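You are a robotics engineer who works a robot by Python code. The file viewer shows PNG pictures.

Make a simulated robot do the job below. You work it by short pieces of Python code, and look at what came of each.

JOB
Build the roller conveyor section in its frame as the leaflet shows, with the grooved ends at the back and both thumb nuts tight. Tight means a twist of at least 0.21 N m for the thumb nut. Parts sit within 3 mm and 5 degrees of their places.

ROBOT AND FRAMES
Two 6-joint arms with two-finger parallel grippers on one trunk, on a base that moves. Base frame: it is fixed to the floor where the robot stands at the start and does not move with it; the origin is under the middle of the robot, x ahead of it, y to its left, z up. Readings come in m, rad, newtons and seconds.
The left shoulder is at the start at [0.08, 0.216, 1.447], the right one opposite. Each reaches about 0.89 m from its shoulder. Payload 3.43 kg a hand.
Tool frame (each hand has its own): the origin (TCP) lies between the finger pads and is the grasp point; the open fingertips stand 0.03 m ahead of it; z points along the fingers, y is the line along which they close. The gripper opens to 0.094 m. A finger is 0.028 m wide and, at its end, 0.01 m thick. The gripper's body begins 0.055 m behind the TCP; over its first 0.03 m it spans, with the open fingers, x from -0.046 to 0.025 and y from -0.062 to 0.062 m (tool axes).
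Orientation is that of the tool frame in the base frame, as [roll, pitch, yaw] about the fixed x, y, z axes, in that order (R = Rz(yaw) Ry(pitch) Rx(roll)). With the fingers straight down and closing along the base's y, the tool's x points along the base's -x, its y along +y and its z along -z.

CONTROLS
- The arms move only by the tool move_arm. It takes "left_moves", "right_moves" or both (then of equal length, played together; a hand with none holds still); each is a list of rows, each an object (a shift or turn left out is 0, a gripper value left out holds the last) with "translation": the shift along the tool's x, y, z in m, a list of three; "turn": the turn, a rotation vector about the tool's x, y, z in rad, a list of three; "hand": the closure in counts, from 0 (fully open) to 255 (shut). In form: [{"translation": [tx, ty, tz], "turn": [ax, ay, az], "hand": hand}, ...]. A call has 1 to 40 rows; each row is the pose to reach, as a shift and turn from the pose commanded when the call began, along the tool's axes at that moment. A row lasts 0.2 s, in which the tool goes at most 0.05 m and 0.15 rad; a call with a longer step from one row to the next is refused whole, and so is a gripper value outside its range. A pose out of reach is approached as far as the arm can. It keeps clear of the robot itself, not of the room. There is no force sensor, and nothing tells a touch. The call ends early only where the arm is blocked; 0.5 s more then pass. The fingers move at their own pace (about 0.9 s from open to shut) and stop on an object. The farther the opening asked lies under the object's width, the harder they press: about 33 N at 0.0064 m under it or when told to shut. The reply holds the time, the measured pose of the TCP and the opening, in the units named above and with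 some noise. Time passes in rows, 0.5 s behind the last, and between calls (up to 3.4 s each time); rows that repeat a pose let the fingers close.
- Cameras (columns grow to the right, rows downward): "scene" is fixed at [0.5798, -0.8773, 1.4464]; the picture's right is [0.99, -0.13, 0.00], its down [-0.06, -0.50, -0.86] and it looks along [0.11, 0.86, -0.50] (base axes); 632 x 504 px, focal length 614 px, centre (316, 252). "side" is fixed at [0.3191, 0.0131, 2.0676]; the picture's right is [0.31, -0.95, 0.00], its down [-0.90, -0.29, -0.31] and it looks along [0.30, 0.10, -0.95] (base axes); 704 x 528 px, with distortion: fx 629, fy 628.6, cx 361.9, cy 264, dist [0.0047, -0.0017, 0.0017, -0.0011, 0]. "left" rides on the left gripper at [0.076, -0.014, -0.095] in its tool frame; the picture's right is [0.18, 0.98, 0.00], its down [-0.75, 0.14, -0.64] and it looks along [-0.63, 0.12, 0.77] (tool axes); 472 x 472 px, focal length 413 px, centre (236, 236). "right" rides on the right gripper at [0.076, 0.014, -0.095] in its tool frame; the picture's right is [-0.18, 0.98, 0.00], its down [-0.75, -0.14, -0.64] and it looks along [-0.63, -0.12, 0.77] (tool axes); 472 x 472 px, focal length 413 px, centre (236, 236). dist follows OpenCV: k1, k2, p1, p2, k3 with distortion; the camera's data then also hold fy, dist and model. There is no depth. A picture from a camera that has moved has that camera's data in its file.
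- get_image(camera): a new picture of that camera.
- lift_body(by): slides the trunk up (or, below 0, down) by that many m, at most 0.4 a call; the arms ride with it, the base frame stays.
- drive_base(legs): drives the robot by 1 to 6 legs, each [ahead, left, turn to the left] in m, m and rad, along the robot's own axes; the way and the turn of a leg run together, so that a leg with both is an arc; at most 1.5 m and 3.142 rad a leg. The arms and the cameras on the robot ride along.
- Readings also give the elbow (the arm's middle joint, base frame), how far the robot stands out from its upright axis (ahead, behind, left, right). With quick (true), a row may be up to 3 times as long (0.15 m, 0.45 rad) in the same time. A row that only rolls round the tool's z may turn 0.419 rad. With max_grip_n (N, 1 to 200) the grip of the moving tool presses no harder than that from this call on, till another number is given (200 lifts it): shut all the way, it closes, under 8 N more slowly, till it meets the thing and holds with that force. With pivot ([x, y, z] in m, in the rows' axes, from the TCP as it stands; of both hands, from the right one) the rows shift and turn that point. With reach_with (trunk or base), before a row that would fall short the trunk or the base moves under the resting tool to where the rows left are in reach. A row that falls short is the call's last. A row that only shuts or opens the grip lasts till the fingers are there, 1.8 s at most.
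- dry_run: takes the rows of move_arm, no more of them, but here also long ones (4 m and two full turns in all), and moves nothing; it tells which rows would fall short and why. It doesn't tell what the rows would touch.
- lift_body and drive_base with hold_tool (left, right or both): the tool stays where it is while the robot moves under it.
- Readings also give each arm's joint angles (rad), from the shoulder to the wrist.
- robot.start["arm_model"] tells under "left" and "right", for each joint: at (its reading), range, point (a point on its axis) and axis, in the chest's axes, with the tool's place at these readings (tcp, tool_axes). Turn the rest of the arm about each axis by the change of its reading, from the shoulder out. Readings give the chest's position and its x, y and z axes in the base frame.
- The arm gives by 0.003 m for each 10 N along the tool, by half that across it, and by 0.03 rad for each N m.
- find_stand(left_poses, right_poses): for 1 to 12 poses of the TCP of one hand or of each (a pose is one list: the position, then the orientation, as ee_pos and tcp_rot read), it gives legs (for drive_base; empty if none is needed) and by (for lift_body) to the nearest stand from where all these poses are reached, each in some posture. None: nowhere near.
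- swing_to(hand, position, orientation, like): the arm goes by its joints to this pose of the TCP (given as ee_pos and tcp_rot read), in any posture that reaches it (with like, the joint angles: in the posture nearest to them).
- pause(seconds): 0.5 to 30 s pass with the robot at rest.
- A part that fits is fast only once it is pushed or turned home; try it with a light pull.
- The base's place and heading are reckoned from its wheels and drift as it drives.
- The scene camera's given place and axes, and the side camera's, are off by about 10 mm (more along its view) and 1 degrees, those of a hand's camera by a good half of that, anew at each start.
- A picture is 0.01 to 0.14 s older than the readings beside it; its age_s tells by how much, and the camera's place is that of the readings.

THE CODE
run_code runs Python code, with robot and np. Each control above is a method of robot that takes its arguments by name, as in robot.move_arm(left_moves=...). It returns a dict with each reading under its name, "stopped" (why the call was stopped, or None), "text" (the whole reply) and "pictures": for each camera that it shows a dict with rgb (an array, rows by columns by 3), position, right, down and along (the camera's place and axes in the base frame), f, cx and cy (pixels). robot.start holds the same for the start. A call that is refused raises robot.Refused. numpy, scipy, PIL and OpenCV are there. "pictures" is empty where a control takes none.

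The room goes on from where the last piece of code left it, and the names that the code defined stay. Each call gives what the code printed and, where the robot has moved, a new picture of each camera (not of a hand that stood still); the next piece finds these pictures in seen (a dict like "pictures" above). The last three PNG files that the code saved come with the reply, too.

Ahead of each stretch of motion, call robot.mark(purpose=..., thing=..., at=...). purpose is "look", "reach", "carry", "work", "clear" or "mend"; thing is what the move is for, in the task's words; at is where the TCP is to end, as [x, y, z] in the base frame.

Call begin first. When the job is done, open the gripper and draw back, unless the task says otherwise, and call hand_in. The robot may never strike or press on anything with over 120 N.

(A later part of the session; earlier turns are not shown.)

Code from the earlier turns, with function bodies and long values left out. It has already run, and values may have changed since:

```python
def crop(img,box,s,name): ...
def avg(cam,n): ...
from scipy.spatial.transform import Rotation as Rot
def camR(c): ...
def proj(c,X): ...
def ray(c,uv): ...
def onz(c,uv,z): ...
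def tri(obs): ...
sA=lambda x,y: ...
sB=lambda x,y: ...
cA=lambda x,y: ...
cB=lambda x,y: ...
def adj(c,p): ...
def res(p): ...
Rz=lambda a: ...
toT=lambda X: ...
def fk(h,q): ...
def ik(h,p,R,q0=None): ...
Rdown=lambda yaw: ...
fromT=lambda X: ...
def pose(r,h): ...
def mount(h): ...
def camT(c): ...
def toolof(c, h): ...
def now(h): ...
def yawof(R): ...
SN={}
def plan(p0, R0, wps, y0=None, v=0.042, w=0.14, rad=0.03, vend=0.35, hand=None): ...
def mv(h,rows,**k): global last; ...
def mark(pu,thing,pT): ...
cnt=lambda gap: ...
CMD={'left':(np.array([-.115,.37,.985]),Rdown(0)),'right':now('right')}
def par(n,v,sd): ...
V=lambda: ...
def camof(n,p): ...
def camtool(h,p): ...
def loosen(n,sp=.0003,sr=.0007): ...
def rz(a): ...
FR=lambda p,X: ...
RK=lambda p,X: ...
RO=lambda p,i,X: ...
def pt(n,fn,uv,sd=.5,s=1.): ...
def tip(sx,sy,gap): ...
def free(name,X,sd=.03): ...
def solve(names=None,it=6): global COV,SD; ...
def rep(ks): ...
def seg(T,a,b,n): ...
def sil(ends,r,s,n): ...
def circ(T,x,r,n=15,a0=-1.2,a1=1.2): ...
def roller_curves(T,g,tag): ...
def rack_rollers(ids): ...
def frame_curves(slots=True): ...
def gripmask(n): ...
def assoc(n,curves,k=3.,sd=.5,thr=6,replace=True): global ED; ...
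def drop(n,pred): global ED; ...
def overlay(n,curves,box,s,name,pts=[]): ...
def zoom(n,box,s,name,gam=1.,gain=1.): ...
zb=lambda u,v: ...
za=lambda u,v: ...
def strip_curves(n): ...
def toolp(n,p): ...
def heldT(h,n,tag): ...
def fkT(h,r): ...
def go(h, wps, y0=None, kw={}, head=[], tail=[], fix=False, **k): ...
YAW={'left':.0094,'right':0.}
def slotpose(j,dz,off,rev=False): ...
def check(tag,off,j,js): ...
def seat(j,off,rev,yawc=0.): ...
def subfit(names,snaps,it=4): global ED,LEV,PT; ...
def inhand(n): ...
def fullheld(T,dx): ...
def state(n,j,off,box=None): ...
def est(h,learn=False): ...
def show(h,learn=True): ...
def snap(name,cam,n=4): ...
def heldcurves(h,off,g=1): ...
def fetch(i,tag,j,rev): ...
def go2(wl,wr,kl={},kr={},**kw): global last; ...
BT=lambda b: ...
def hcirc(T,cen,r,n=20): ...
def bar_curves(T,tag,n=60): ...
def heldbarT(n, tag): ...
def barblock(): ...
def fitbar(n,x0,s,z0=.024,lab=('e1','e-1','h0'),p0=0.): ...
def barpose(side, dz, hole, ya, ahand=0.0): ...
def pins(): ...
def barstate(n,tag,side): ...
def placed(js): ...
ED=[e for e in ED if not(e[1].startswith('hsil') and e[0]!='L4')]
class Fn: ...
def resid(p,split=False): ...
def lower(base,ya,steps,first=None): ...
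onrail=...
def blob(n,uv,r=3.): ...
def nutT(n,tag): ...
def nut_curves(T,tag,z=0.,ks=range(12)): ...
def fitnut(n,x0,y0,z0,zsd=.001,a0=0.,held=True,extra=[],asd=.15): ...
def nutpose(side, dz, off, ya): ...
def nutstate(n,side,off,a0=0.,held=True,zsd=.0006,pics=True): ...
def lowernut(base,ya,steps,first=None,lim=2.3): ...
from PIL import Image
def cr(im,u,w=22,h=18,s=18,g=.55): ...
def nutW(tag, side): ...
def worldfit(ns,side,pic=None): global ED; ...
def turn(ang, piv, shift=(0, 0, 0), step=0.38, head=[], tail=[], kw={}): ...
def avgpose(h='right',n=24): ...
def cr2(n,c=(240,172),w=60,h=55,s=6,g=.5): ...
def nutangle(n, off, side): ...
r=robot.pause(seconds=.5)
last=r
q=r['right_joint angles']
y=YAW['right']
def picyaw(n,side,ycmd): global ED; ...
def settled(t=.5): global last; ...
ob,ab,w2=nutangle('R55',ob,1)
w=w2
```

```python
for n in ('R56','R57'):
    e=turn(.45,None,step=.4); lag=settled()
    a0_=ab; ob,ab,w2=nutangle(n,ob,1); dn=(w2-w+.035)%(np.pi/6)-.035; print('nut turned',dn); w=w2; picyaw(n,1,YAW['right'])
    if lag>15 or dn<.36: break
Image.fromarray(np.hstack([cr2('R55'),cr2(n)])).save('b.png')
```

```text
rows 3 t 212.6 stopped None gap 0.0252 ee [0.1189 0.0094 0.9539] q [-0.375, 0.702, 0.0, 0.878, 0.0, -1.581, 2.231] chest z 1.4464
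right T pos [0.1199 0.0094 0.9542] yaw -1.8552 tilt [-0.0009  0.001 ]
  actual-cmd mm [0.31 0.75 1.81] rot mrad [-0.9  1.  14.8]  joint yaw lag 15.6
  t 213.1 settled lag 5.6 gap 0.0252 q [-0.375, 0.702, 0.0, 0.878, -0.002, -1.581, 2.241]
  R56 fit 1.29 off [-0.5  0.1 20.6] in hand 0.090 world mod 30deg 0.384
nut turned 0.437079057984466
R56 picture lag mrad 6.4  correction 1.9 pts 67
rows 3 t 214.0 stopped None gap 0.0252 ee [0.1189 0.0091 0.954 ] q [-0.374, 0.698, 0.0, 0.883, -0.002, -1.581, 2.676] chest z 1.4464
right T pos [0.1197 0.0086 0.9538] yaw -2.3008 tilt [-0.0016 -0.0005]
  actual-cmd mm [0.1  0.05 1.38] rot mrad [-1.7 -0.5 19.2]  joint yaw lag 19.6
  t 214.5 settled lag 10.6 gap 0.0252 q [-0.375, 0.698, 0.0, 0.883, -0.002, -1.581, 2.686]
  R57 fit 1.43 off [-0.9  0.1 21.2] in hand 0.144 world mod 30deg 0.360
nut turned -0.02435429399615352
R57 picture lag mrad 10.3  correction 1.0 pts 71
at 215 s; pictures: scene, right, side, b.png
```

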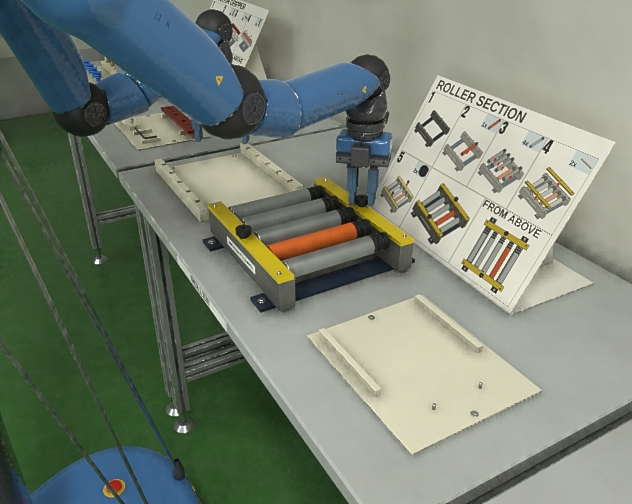

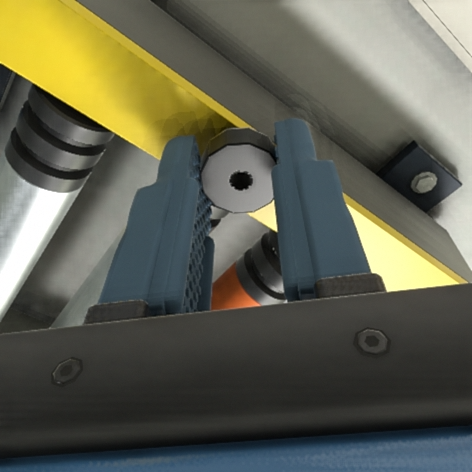

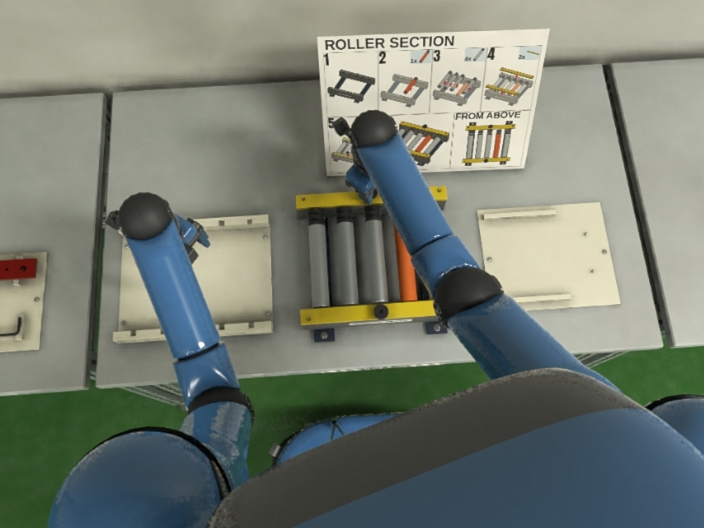

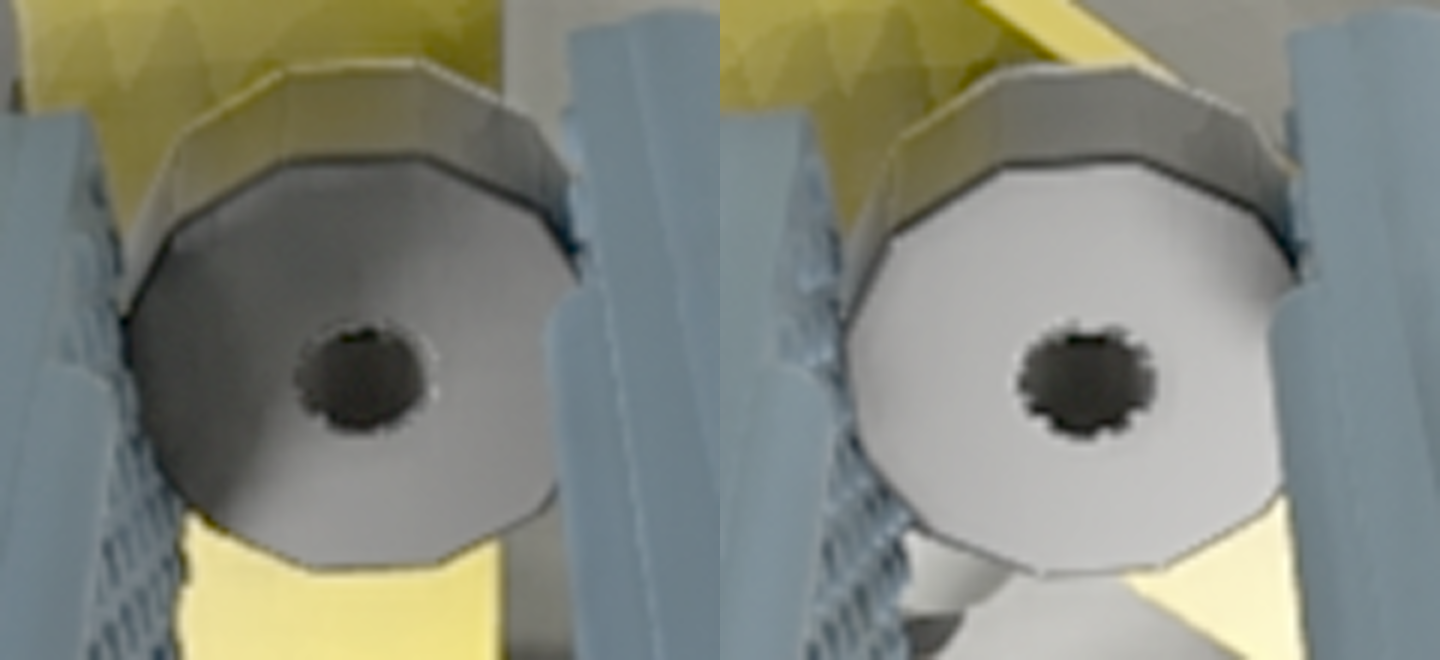

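```python
mark('work','back thumb nut',CMD['right'][0])
e=turn(-3.14,None,step=.41,head=[cnt(.038)],tail=[255])
ob,ab,w=nutangle('R58',np.array([0,0,.0205]),1); picyaw('R58',1,YAW['right'])
e=turn(.35,None,step=.4); lag=settled()
ob,ab,w2=nutangle('R59',ob,1); dn=(w2-w+.08)%(np.pi/6)-.08; print('nut turned',dn); w=w2; picyaw('R59',1,YAW['right'])
Image.fromarray(np.hstack([cr2('R58'),cr2('R59')])).save('b.png')
```

```text
rows 11 t 218.3 stopped None gap 0.0253 ee [0.1188 0.0091 0.9536] q [-0.374, 0.7, 0.0, 0.88, 0.0, -1.581, -0.445] chest z 1.4465
right T pos [0.1198 0.0087 0.9537] yaw 0.8196 tilt [-0.0004  0.0014]
  actual-cmd mm [0.22 0.1  1.31] rot mrad [-0.4  1.4 -0.4]  joint yaw lag 0.6
  R58 fit 1.13 off [-0.7 -0.3 19.7] in hand 0.126 world mod 30deg 0.353
R58 picture lag mrad -0.4  correction -0.0 pts 74
rows 2 t 219.1 stopped None gap 0.0253 ee [0.1187 0.0094 0.9536] q [-0.374, 0.698, 0.0, 0.88, 0.002, -1.581, -0.117] chest z 1.4464
right T pos [0.1186 0.0089 0.9527] yaw 0.4921 tilt [0.0006 0.0035]
  actual-cmd mm [-1.02  0.25  0.28] rot mrad [ 0.7  3.5 22.1]  joint yaw lag 22.6
  t 219.6 settled lag 13.6 gap 0.0253 q [-0.374, 0.7, 0.0, 0.88, 0.002, -1.581, -0.108]
  R59 fit 1.16 off [-0.6  0.1 19.5] in hand 0.087 world mod 30deg 0.128
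nut turned 0.29804414155185077
R59 picture lag mrad 13.7  correction 0.9 pts 97
at 220 s; pictures: scene, right, side, b.png
```

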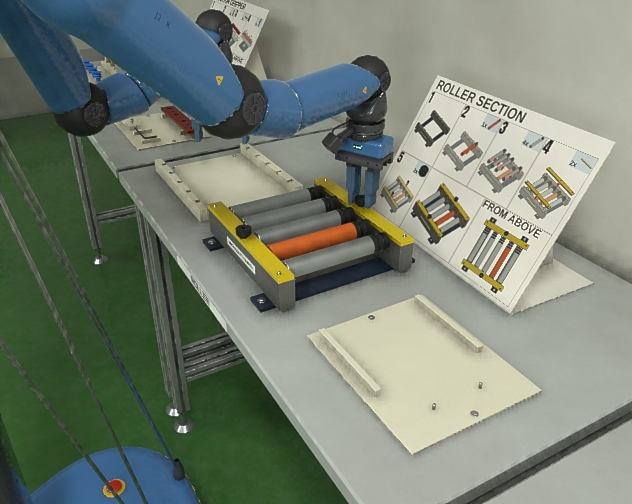

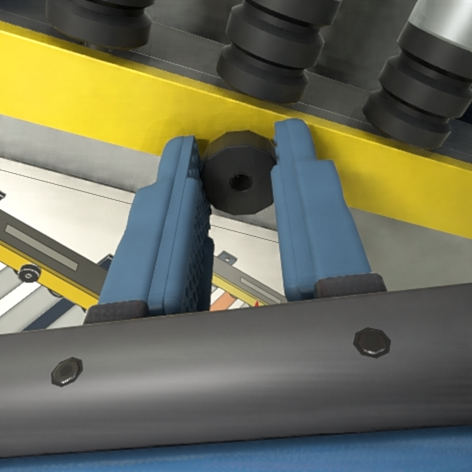

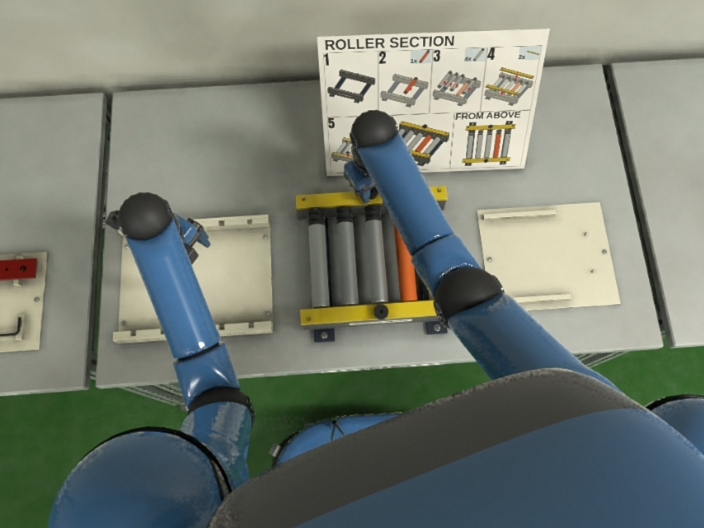

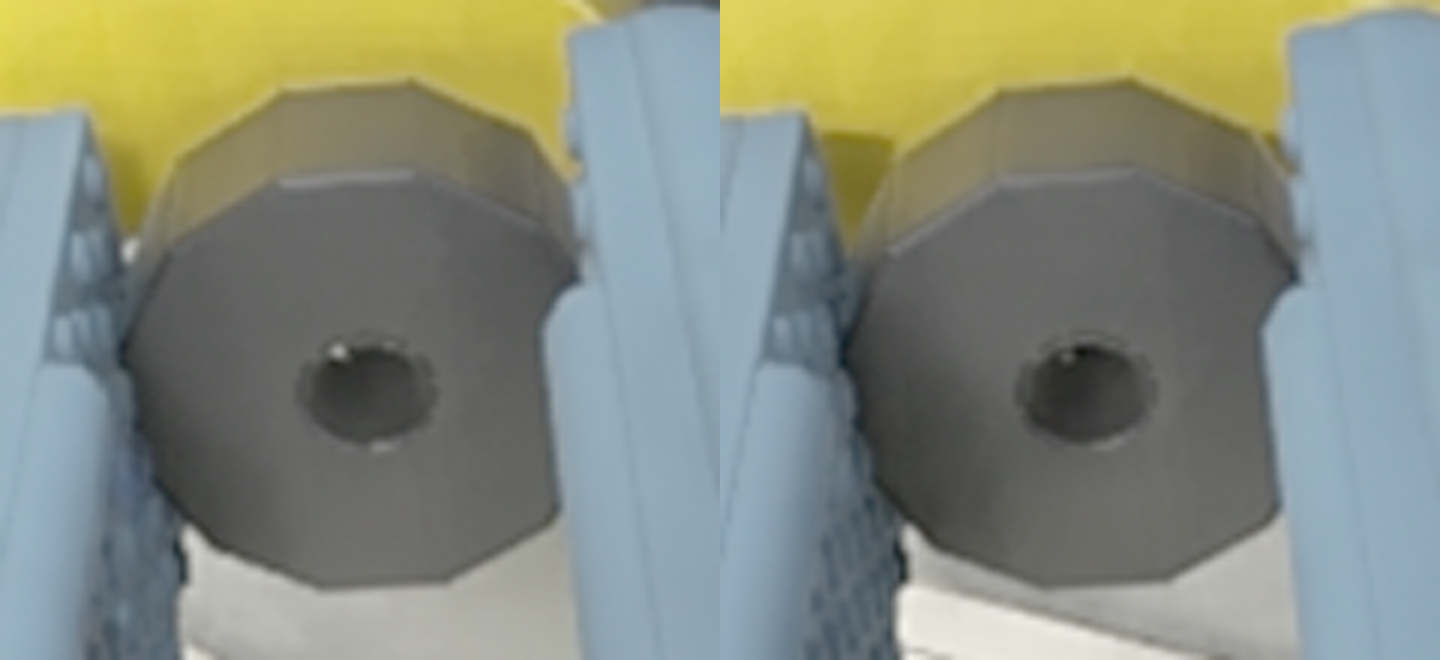

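```python
e=turn(.42,None,step=.4); lag=settled()
ob,ab,w2=nutangle('R60',ob,1); dn=(w2-w+.05)%(np.pi/6)-.05; print('nut turned',dn); w=w2; picyaw('R60',1,YAW['right'])
Image.fromarray(np.hstack([cr2('R59'),cr2('R60')])).save('b.png')
```

```text
rows 2 t 220.3 stopped None gap 0.027 ee [0.1187 0.0076 0.9543] q [-0.374, 0.702, 0.0, 0.876, 0.002, -1.581, 0.314] chest z 1.4464
right T pos [0.1193 0.009  0.9539] yaw 0.0603 tilt [0.0004 0.0044]
  actual-cmd mm [-0.28  0.36  1.46] rot mrad [ 0.5  4.4 10.3]  joint yaw lag 11.6
  t 220.8 settled lag 6.6 gap 0.027 q [-0.374, 0.702, 0.0, 0.874, 0.002, -1.581, 0.319]
  R60 fit 0.72 off [ 0.   0.1 19.6] in hand -0.197 world mod 30deg 0.271
nut turned 0.1432081579784572
R60 picture lag mrad 6.9  correction 1.0 pts 103
at 221 s; pictures: scene, right, side, b.png
```

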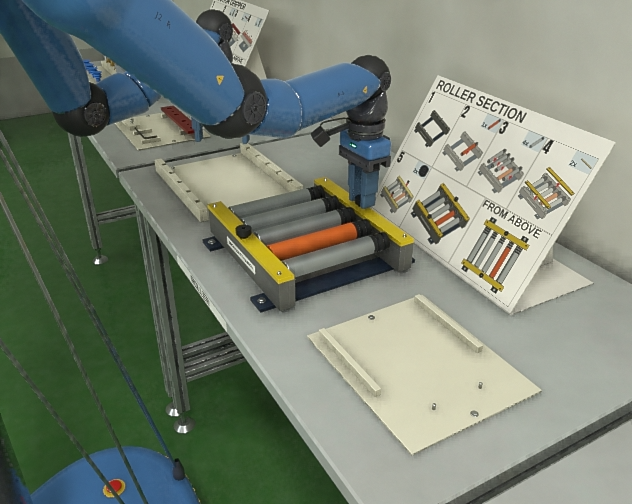

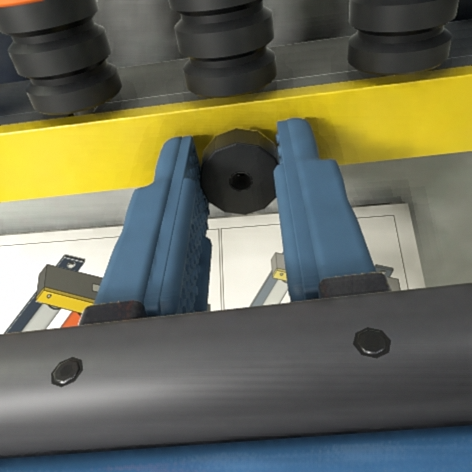

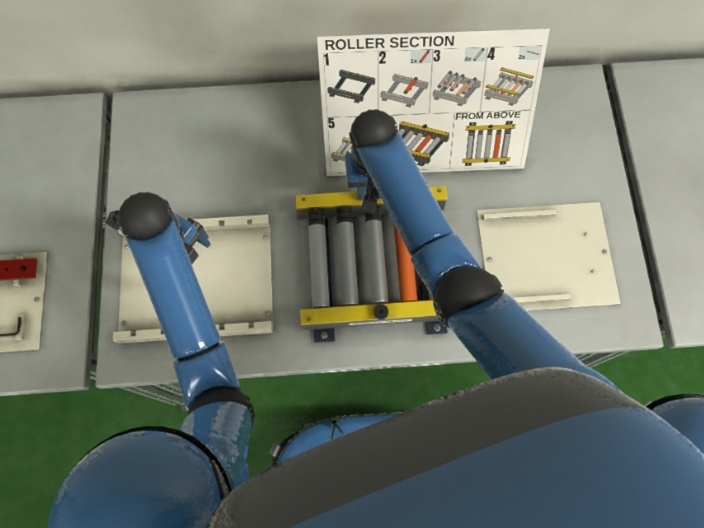

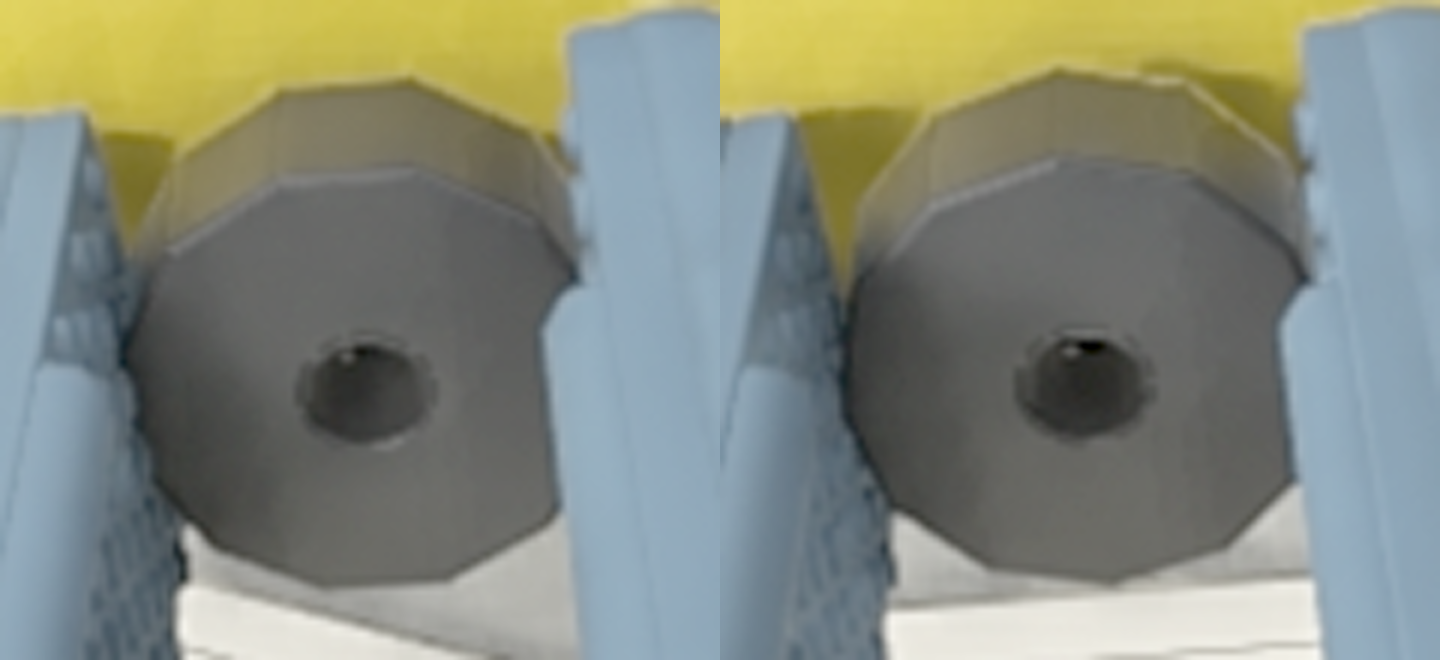

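```python
e=turn(.24,None,step=.08); lag=settled()
ob,ab,w2=nutangle('R61',ob,1); dn=(w2-w+.1)%(np.pi/6)-.1; print('nut turned',dn); w=w2; picyaw('R61',1,YAW['right'])
Image.fromarray(np.hstack([cr2('R60'),cr2('R61')])).save('b.png')
```

```text
rows 4 t 221.9 stopped None gap 0.0265 ee [0.1186 0.0076 0.9544] q [-0.375, 0.698, 0.0, 0.881, -0.002, -1.581, 0.557] chest z 1.4464
right T pos [0.1189 0.0089 0.9532] yaw -0.1810 tilt [-0.0025  0.0011]
  actual-cmd mm [-0.65  0.31  0.78] rot mrad [-2.5  1.1  9. ]  joint yaw lag 9.6
  t 222.4 settled lag 4.6 gap 0.0264 q [-0.375, 0.695, 0.0, 0.89, -0.003, -1.585, 0.562]
  R61 fit 0.60 off [-0.1 -0.  19.9] in hand 0.103 world mod 30deg 0.289
nut turned 0.01811270665355369
R61 picture lag mrad 4.5  correction 0.5 pts 113
at 222 s; pictures: scene, right, side, b.png
```

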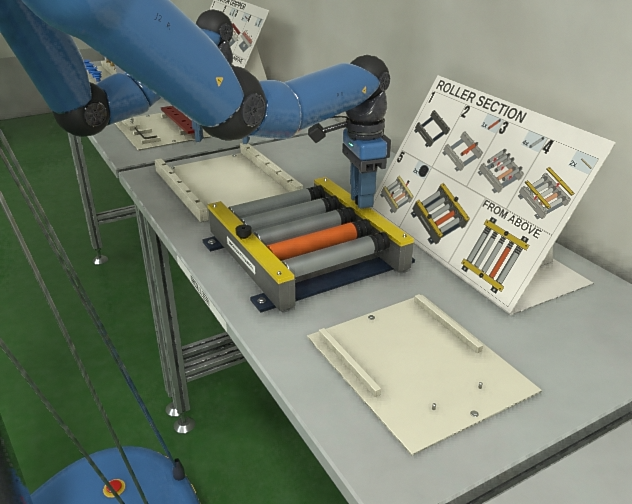

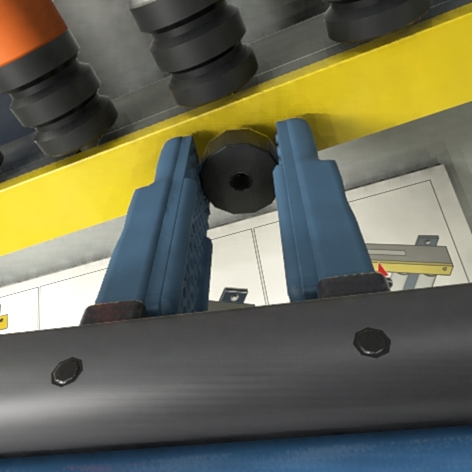

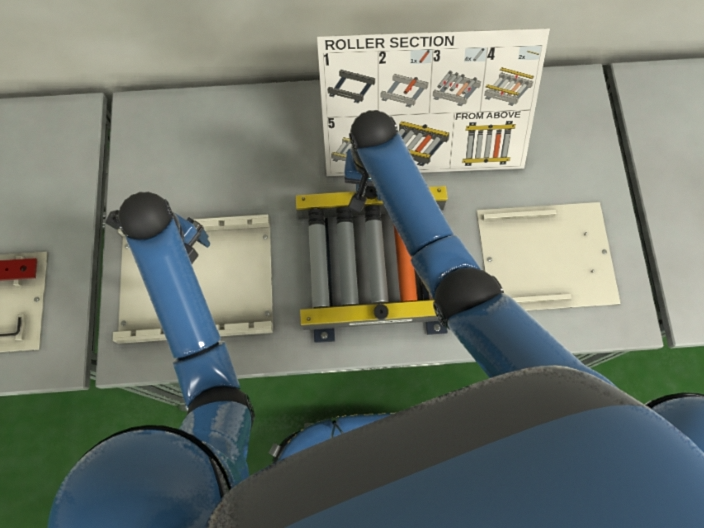

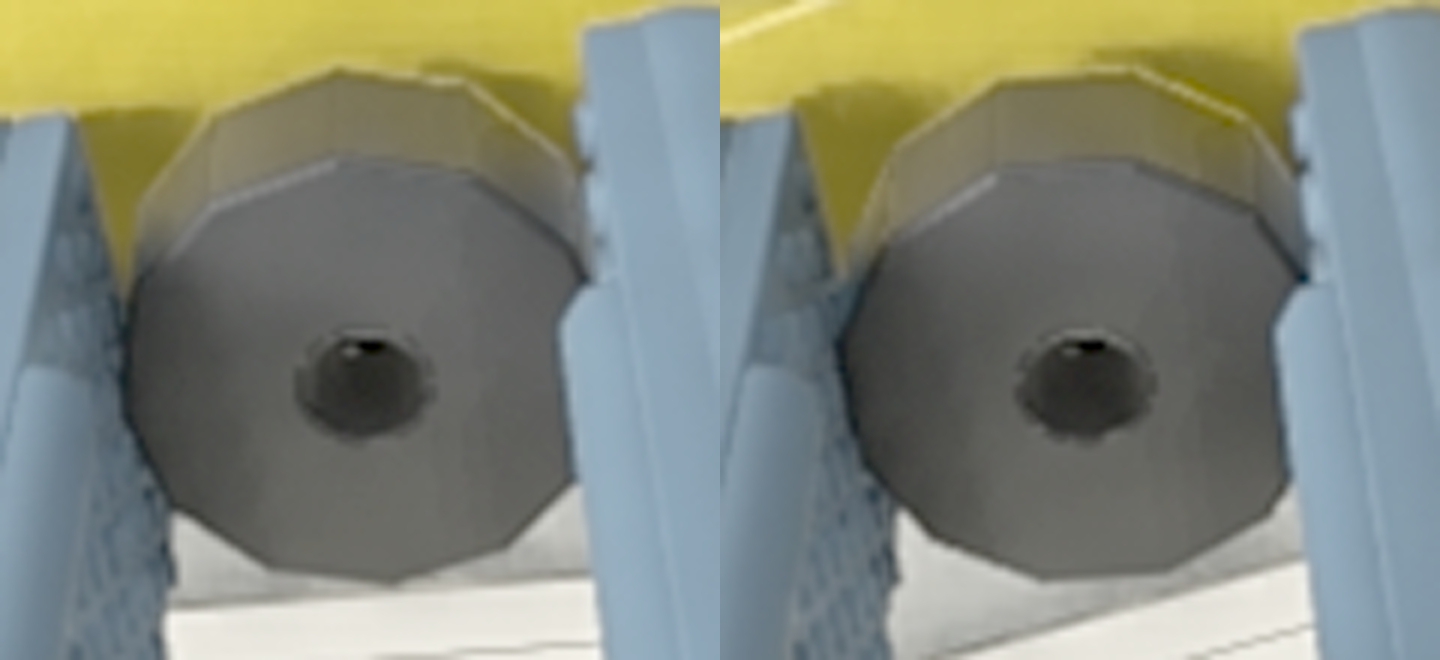

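```python
e=turn(.31,None,step=.3); lag=settled()
ob,ab,w2=nutangle('R62',ob,1); dn=(w2-w+.1)%(np.pi/6)-.1; print('nut turned',dn); w=w2; picyaw('R62',1,YAW['right'])
Image.fromarray(np.hstack([cr2('R61'),cr2('R62')])).save('b.png')
```

```text
rows 2 t 223.1 stopped None gap 0.0255 ee [0.1176 0.0083 0.9538] q [-0.375, 0.695, 0.0, 0.888, 0.002, -1.585, 0.857] chest z 1.4485
right T pos [0.1179 0.0093 0.955 ] yaw -0.4809 tilt [0.0005 0.0028]
  actual-cmd mm [-1.71  0.75  2.57] rot mrad [ 0.6  2.8 19.1]  joint yaw lag 19.6
  t 223.6 settled lag 10.6 gap 0.0254 q [-0.375, 0.695, 0.0, 0.887, 0.002, -1.585, 0.866]
  R62 fit 0.37 off [-2.  -0.  20.1] in hand -0.205 world mod 30deg 0.285
nut turned -0.004240091423847958
R62 picture lag mrad 11.8  correction 1.3 pts 102
at 224 s; pictures: scene, right, side, b.png
```

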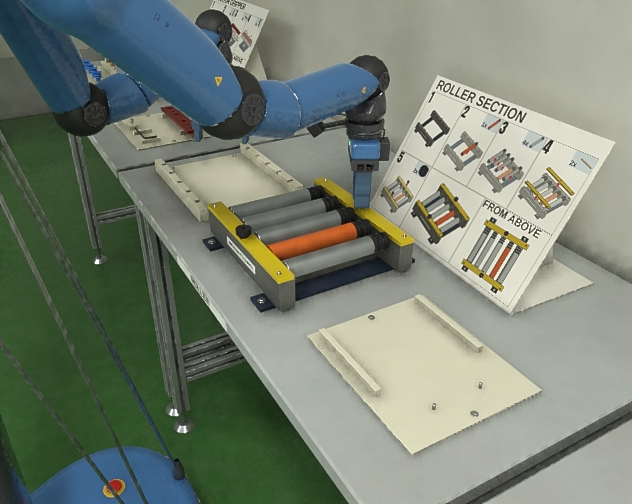

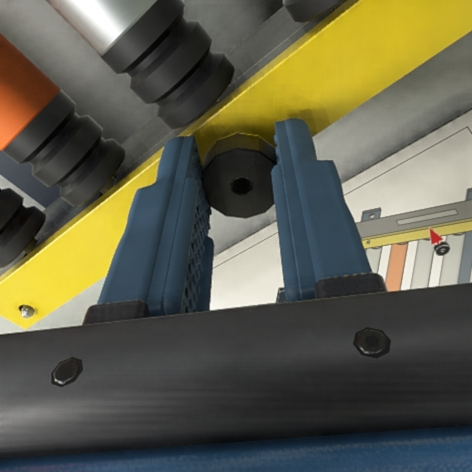

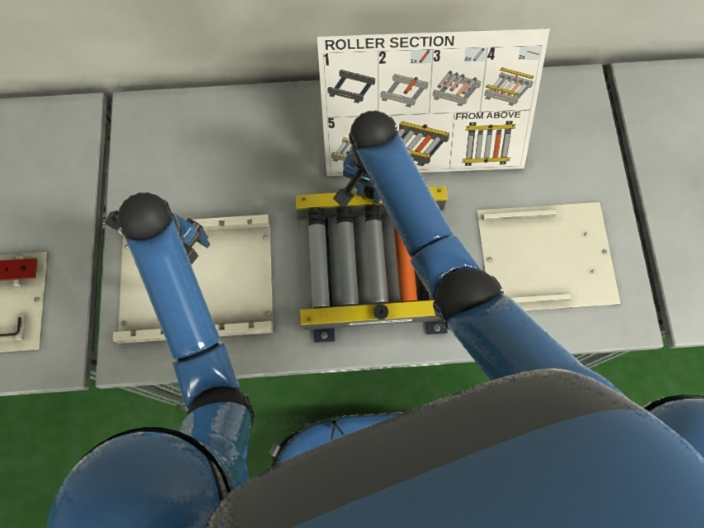

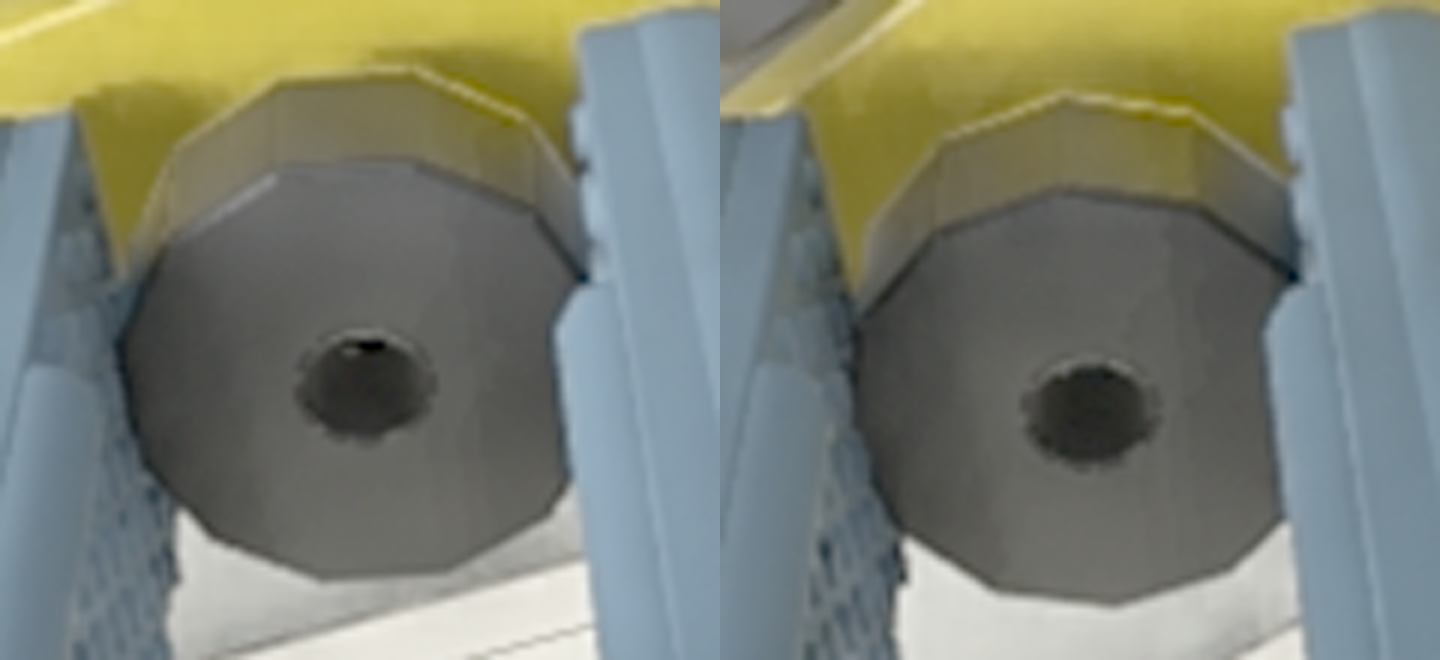

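```python
c=CMD['right'][0].copy(); f=np.array([-.1236,.0056,.9520]); print(YAW['right'])
mark('clear','back thumb nut',c+[0,0,.02])
mv('right',[{'hand':cnt(.044)}])
mark('reach','front thumb nut',f)
go('right',[(c[0],c[1],.976,YAW['right']),(f[0],f[1],.974,-.49),(f[0],f[1],f[2],-.49)],rad=.012)
snap('R63','right',3); tag,cs=fitnut('R63',0,0,.0187,zsd=.0007,a0=.13,held=False)
overlay('R63',cs,(0,0,472,340),3.,'a.png')
```

```text
-0.4999999999999992
rows 1 t 224.5 stopped None gap 0.0433 ee [0.118  0.0084 0.9542] q [-0.374, 0.696, 0.0, 0.885, 0.0, -1.583, 0.873] chest z 1.4484
rows 9 t 226.7 stopped None gap 0.0433 ee [-0.1235  0.0055  0.9554] q [-0.616, 0.038, 0.0, 1.883, -0.002, -1.92, 1.107] chest z 1.4475
right T pos [-0.1241  0.0059  0.9556] yaw -0.4907 tilt [-0.0011 -0.0018]
  actual-cmd mm [-0.52  0.3   3.61] rot mrad [-1.1 -1.8 -0.7]
rms 1.0252750499807362 n 75 >3: 2
rms 0.3779548721513746 n 73 >3: 0
rms 0.36279971314505294 n 75 >3: 0
nR63x -0.56(0.12)  nR63y -0.05(0.04)  nR63z 21.07(0.22)  nR63a 123.19(15.20)
at 227 s; pictures: scene, right, side, a.png
```

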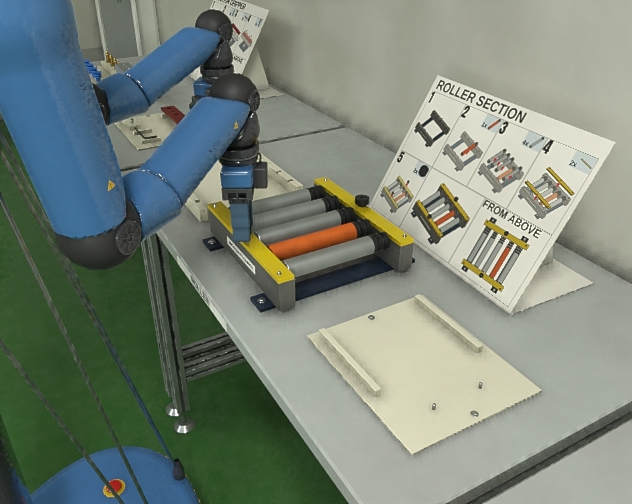

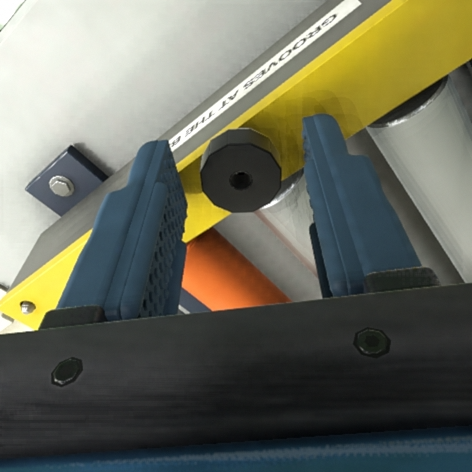

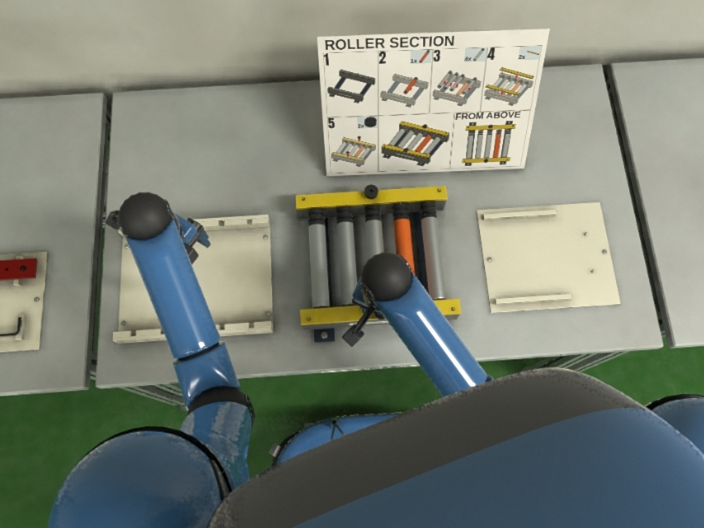

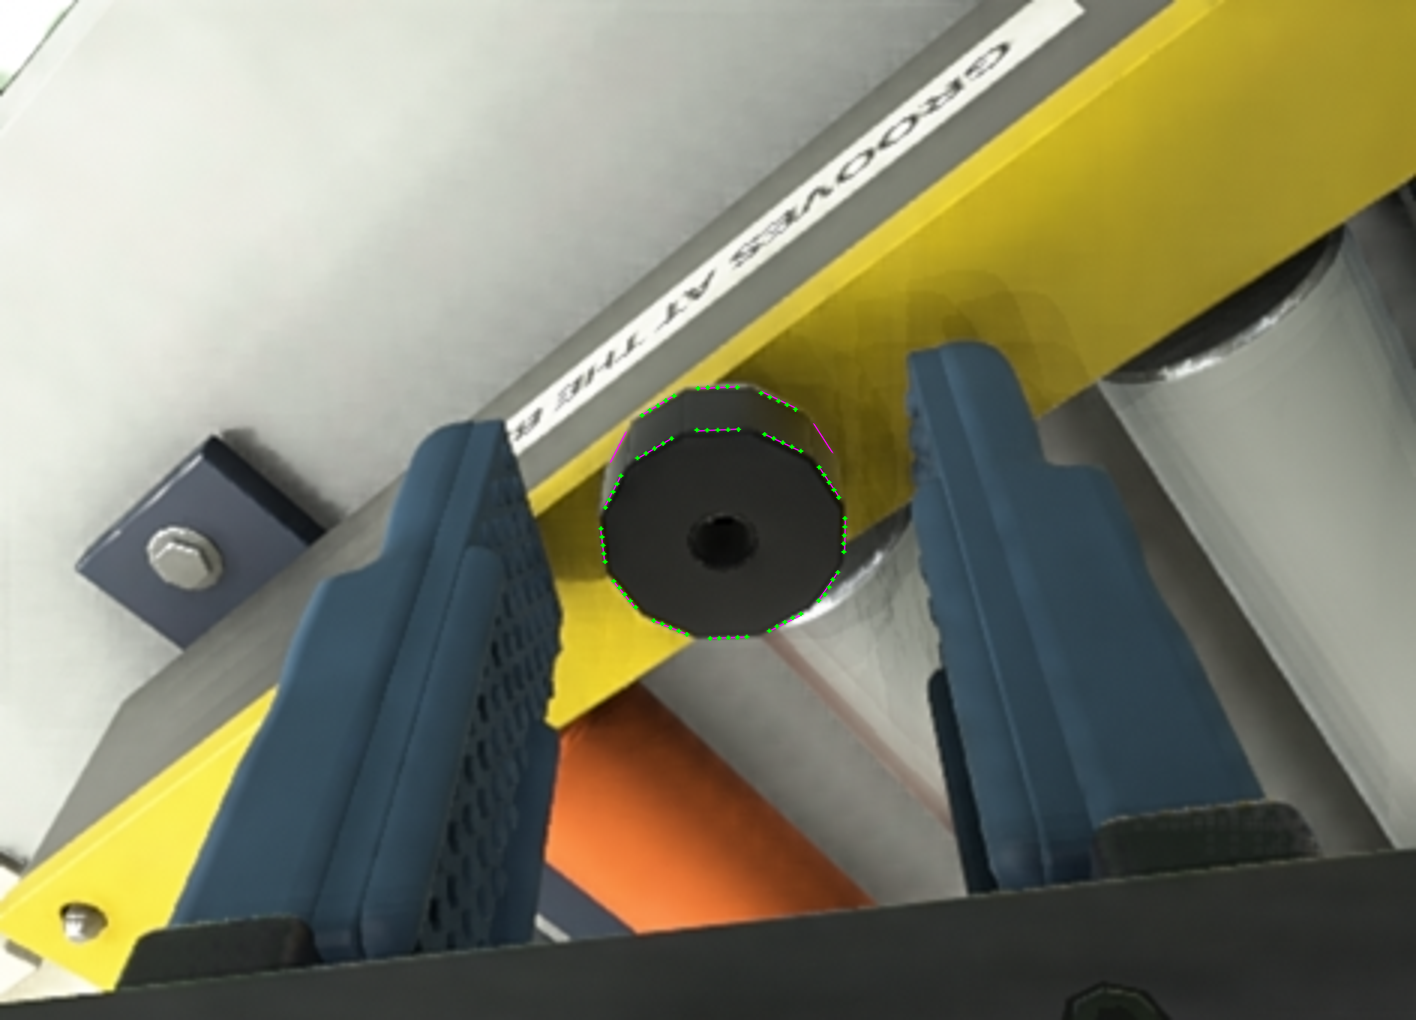

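```python
w=(V()['nR63a']+.4907)%(np.pi/6)
mark('work','front thumb nut',CMD['right'][0])
e=turn(.4,None,step=.4,head=[255]); lag=settled()
ob,ab,w2=nutangle('R64',np.array([0,0,.019]),-1); dn=(w2-w+.06)%(np.pi/6)-.06; print('nut turned',dn); w=w2; picyaw('R64',-1,YAW['right'])
Image.fromarray(np.hstack([cr2('R63'),cr2('R64')])).save('b.png')
```

```text
rows 3 t 228.1 stopped None gap 0.0248 ee [-0.1238  0.0061  0.9557] q [-0.618, 0.04, 0.0, 1.881, -0.002, -1.922, 1.489] chest z 1.4455
right T pos [-0.1243  0.0066  0.9544] yaw -0.8701 tilt [-0.0017 -0.0002]
  actual-cmd mm [-0.68  0.96  2.43] rot mrad [-1.7 -0.1 19.9]  joint yaw lag 20.6
  t 228.6 settled lag 10.6 gap 0.0248 q [-0.618, 0.04, 0.0, 1.881, -0.002, -1.922, 1.499]
  R64 fit 0.45 off [-0.9  0.  20.8] in hand 0.087 world mod 30deg 0.444
nut turned 0.35385426872181813
R64 picture lag mrad 8.4  correction -1.3 pts 55
at 229 s; pictures: scene, right, side, b.png
```

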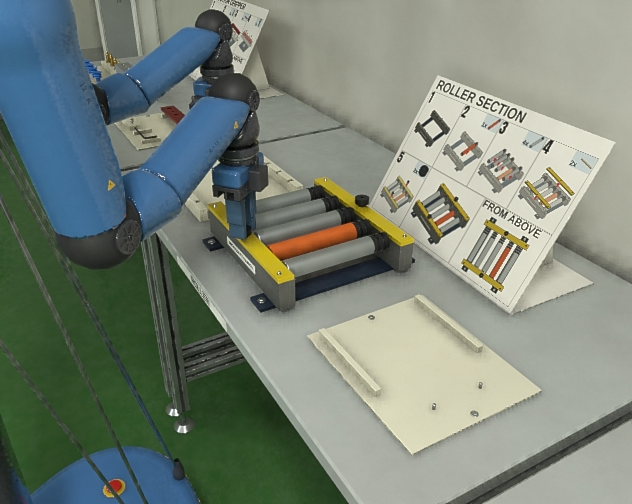

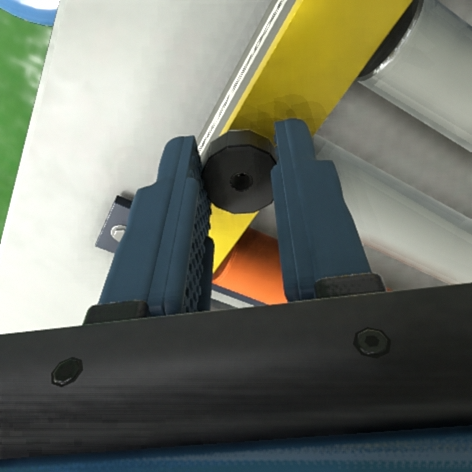

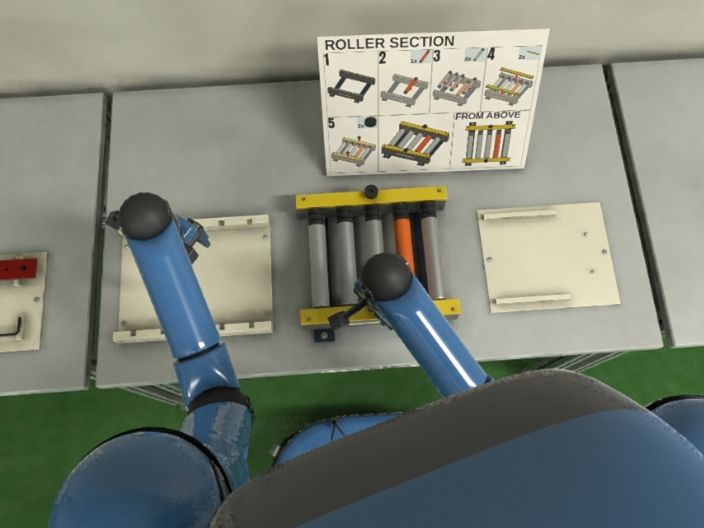

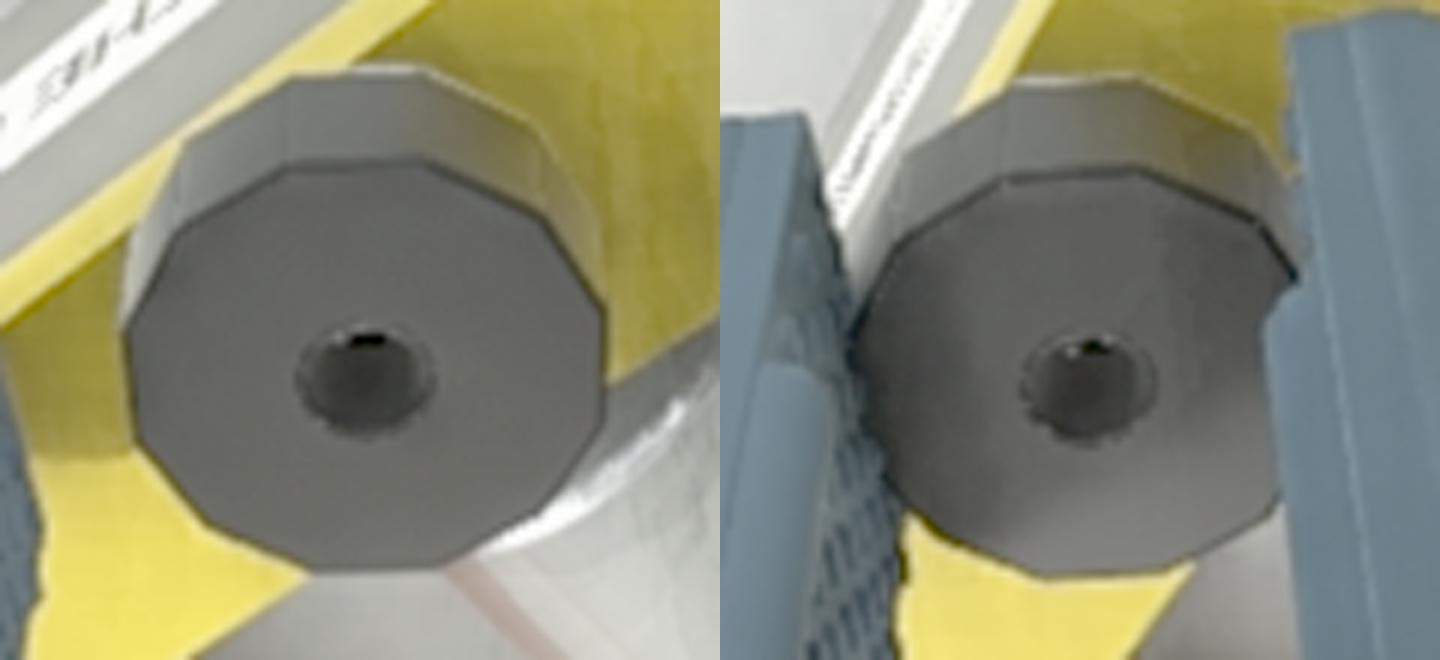

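```python
e=turn(.33,None,step=.3); lag=settled()
ob,ab,w2=nutangle('R65',ob,-1); dn=(w2-w+.08)%(np.pi/6)-.08; print('nut turned',dn); w=w2; picyaw('R65',-1,YAW['right'])
Image.fromarray(np.hstack([cr2('R64'),cr2('R65')])).save('b.png')
```

```text
rows 2 t 229.4 stopped None gap 0.0249 ee [-0.1239  0.0063  0.9552] q [-0.618, 0.038, 0.0, 1.883, -0.002, -1.918, 1.812] chest z 1.4455
right T pos [-0.1242  0.0068  0.9543] yaw -1.1935 tilt [ 0.0005 -0.0036]
  actual-cmd mm [-0.64  1.18  2.32] rot mrad [ 0.5 -3.6 26.5]  joint yaw lag 27.6
  t 229.9 settled lag 12.6 gap 0.0249 q [-0.618, 0.038, 0.0, 1.883, 0.0, -1.918, 1.827]
  R65 fit 0.34 off [-1.2  0.  21. ] in hand 0.082 world mod 30deg 0.242
nut turned 0.3217069738697279
R65 picture lag mrad 11.6  correction -0.6 pts 54
at 230 s; pictures: scene, right, side, b.png
```

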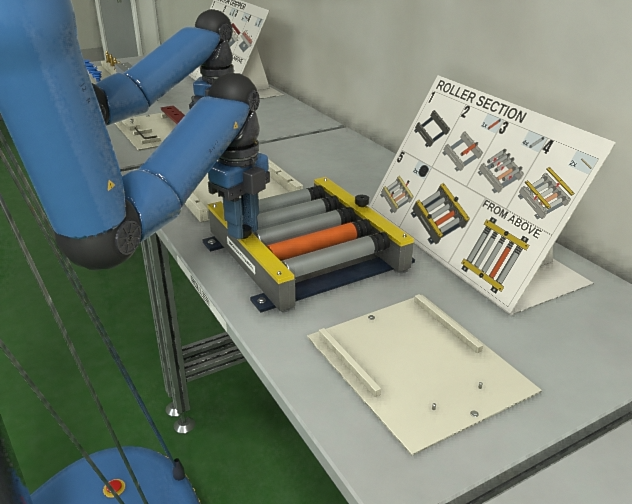

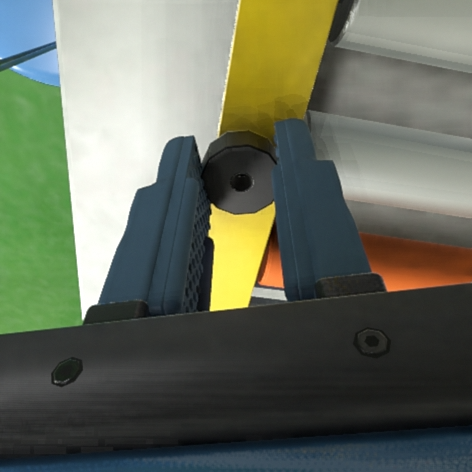

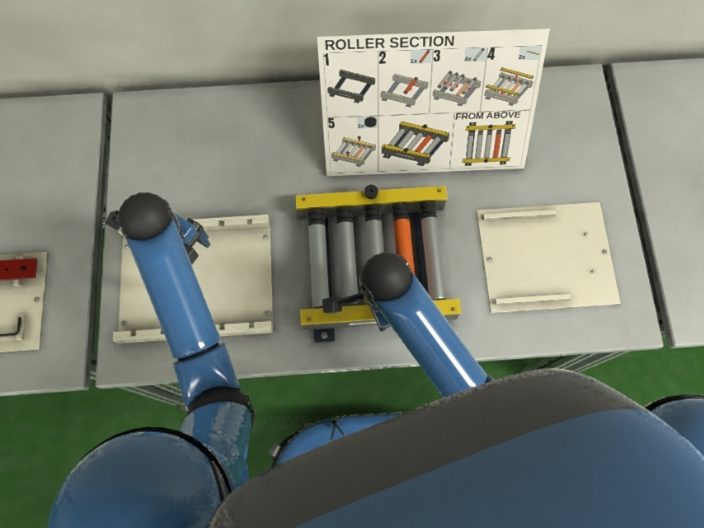

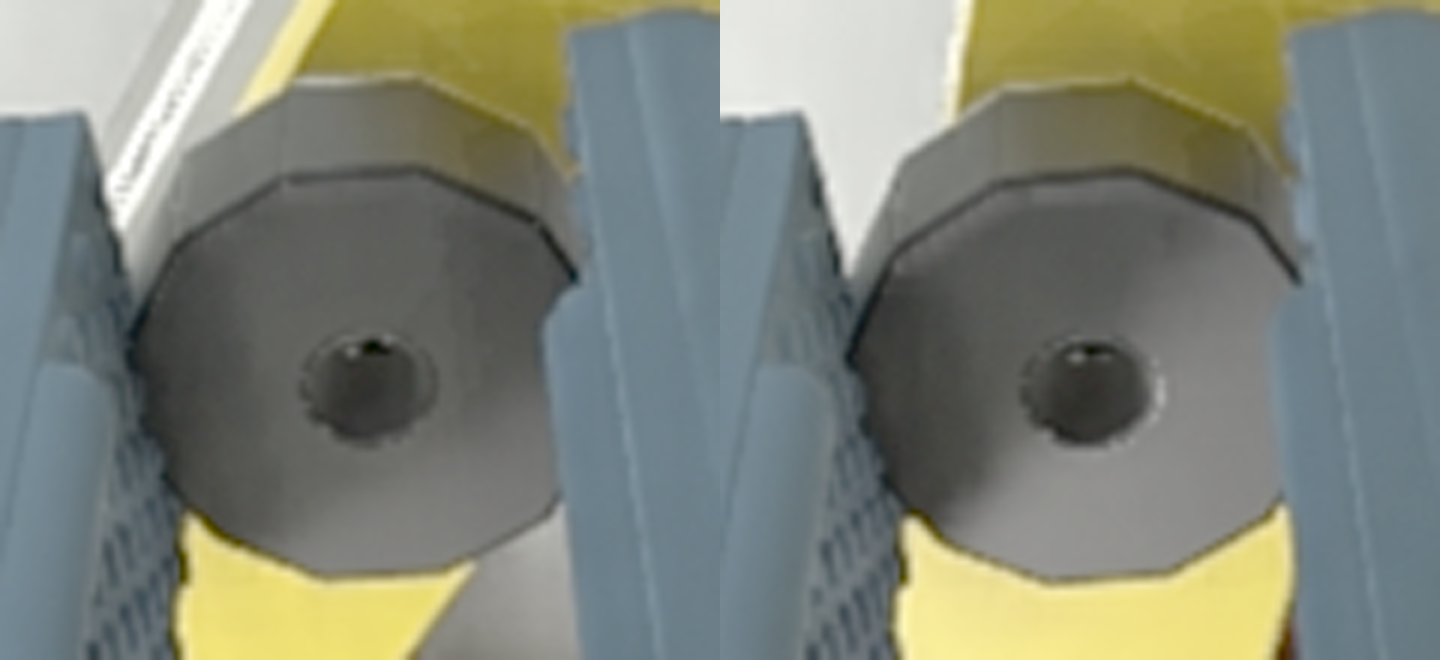

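```python
e=turn(.36,None,step=.13); lag=settled()
ob,ab,w2=nutangle('R66',ob,-1); dn=(w2-w+.08)%(np.pi/6)-.08; print('nut turned',dn); w=w2; picyaw('R66',-1,YAW['right'])
Image.fromarray(np.hstack([cr2('R65'),cr2('R66')])).save('b.png')
```

```text
rows 4 t 231.0 stopped None gap 0.027 ee [-0.1246  0.007   0.9544] q [-0.62, 0.04, 0.0, 1.881, -0.005, -1.918, 2.192] chest z 1.4454
right T pos [-0.1237  0.0071  0.9543] yaw -1.5731 tilt [-0.0018 -0.0047]
  actual-cmd mm [-0.14  1.48  2.26] rot mrad [-1.8 -4.7  6.9]  joint yaw lag 9.6
  t 231.5 settled lag 5.6 gap 0.0269 q [-0.62, 0.04, 0.0, 1.881, -0.005, -1.918, 2.196]
  R66 fit 1.08 off [-1.1 -0.2 20.8] in hand 0.256 world mod 30deg 0.262
nut turned 0.01949722928532227
R66 picture lag mrad 2.7  correction -0.4 pts 56
at 231 s; pictures: scene, right, side, b.png
```

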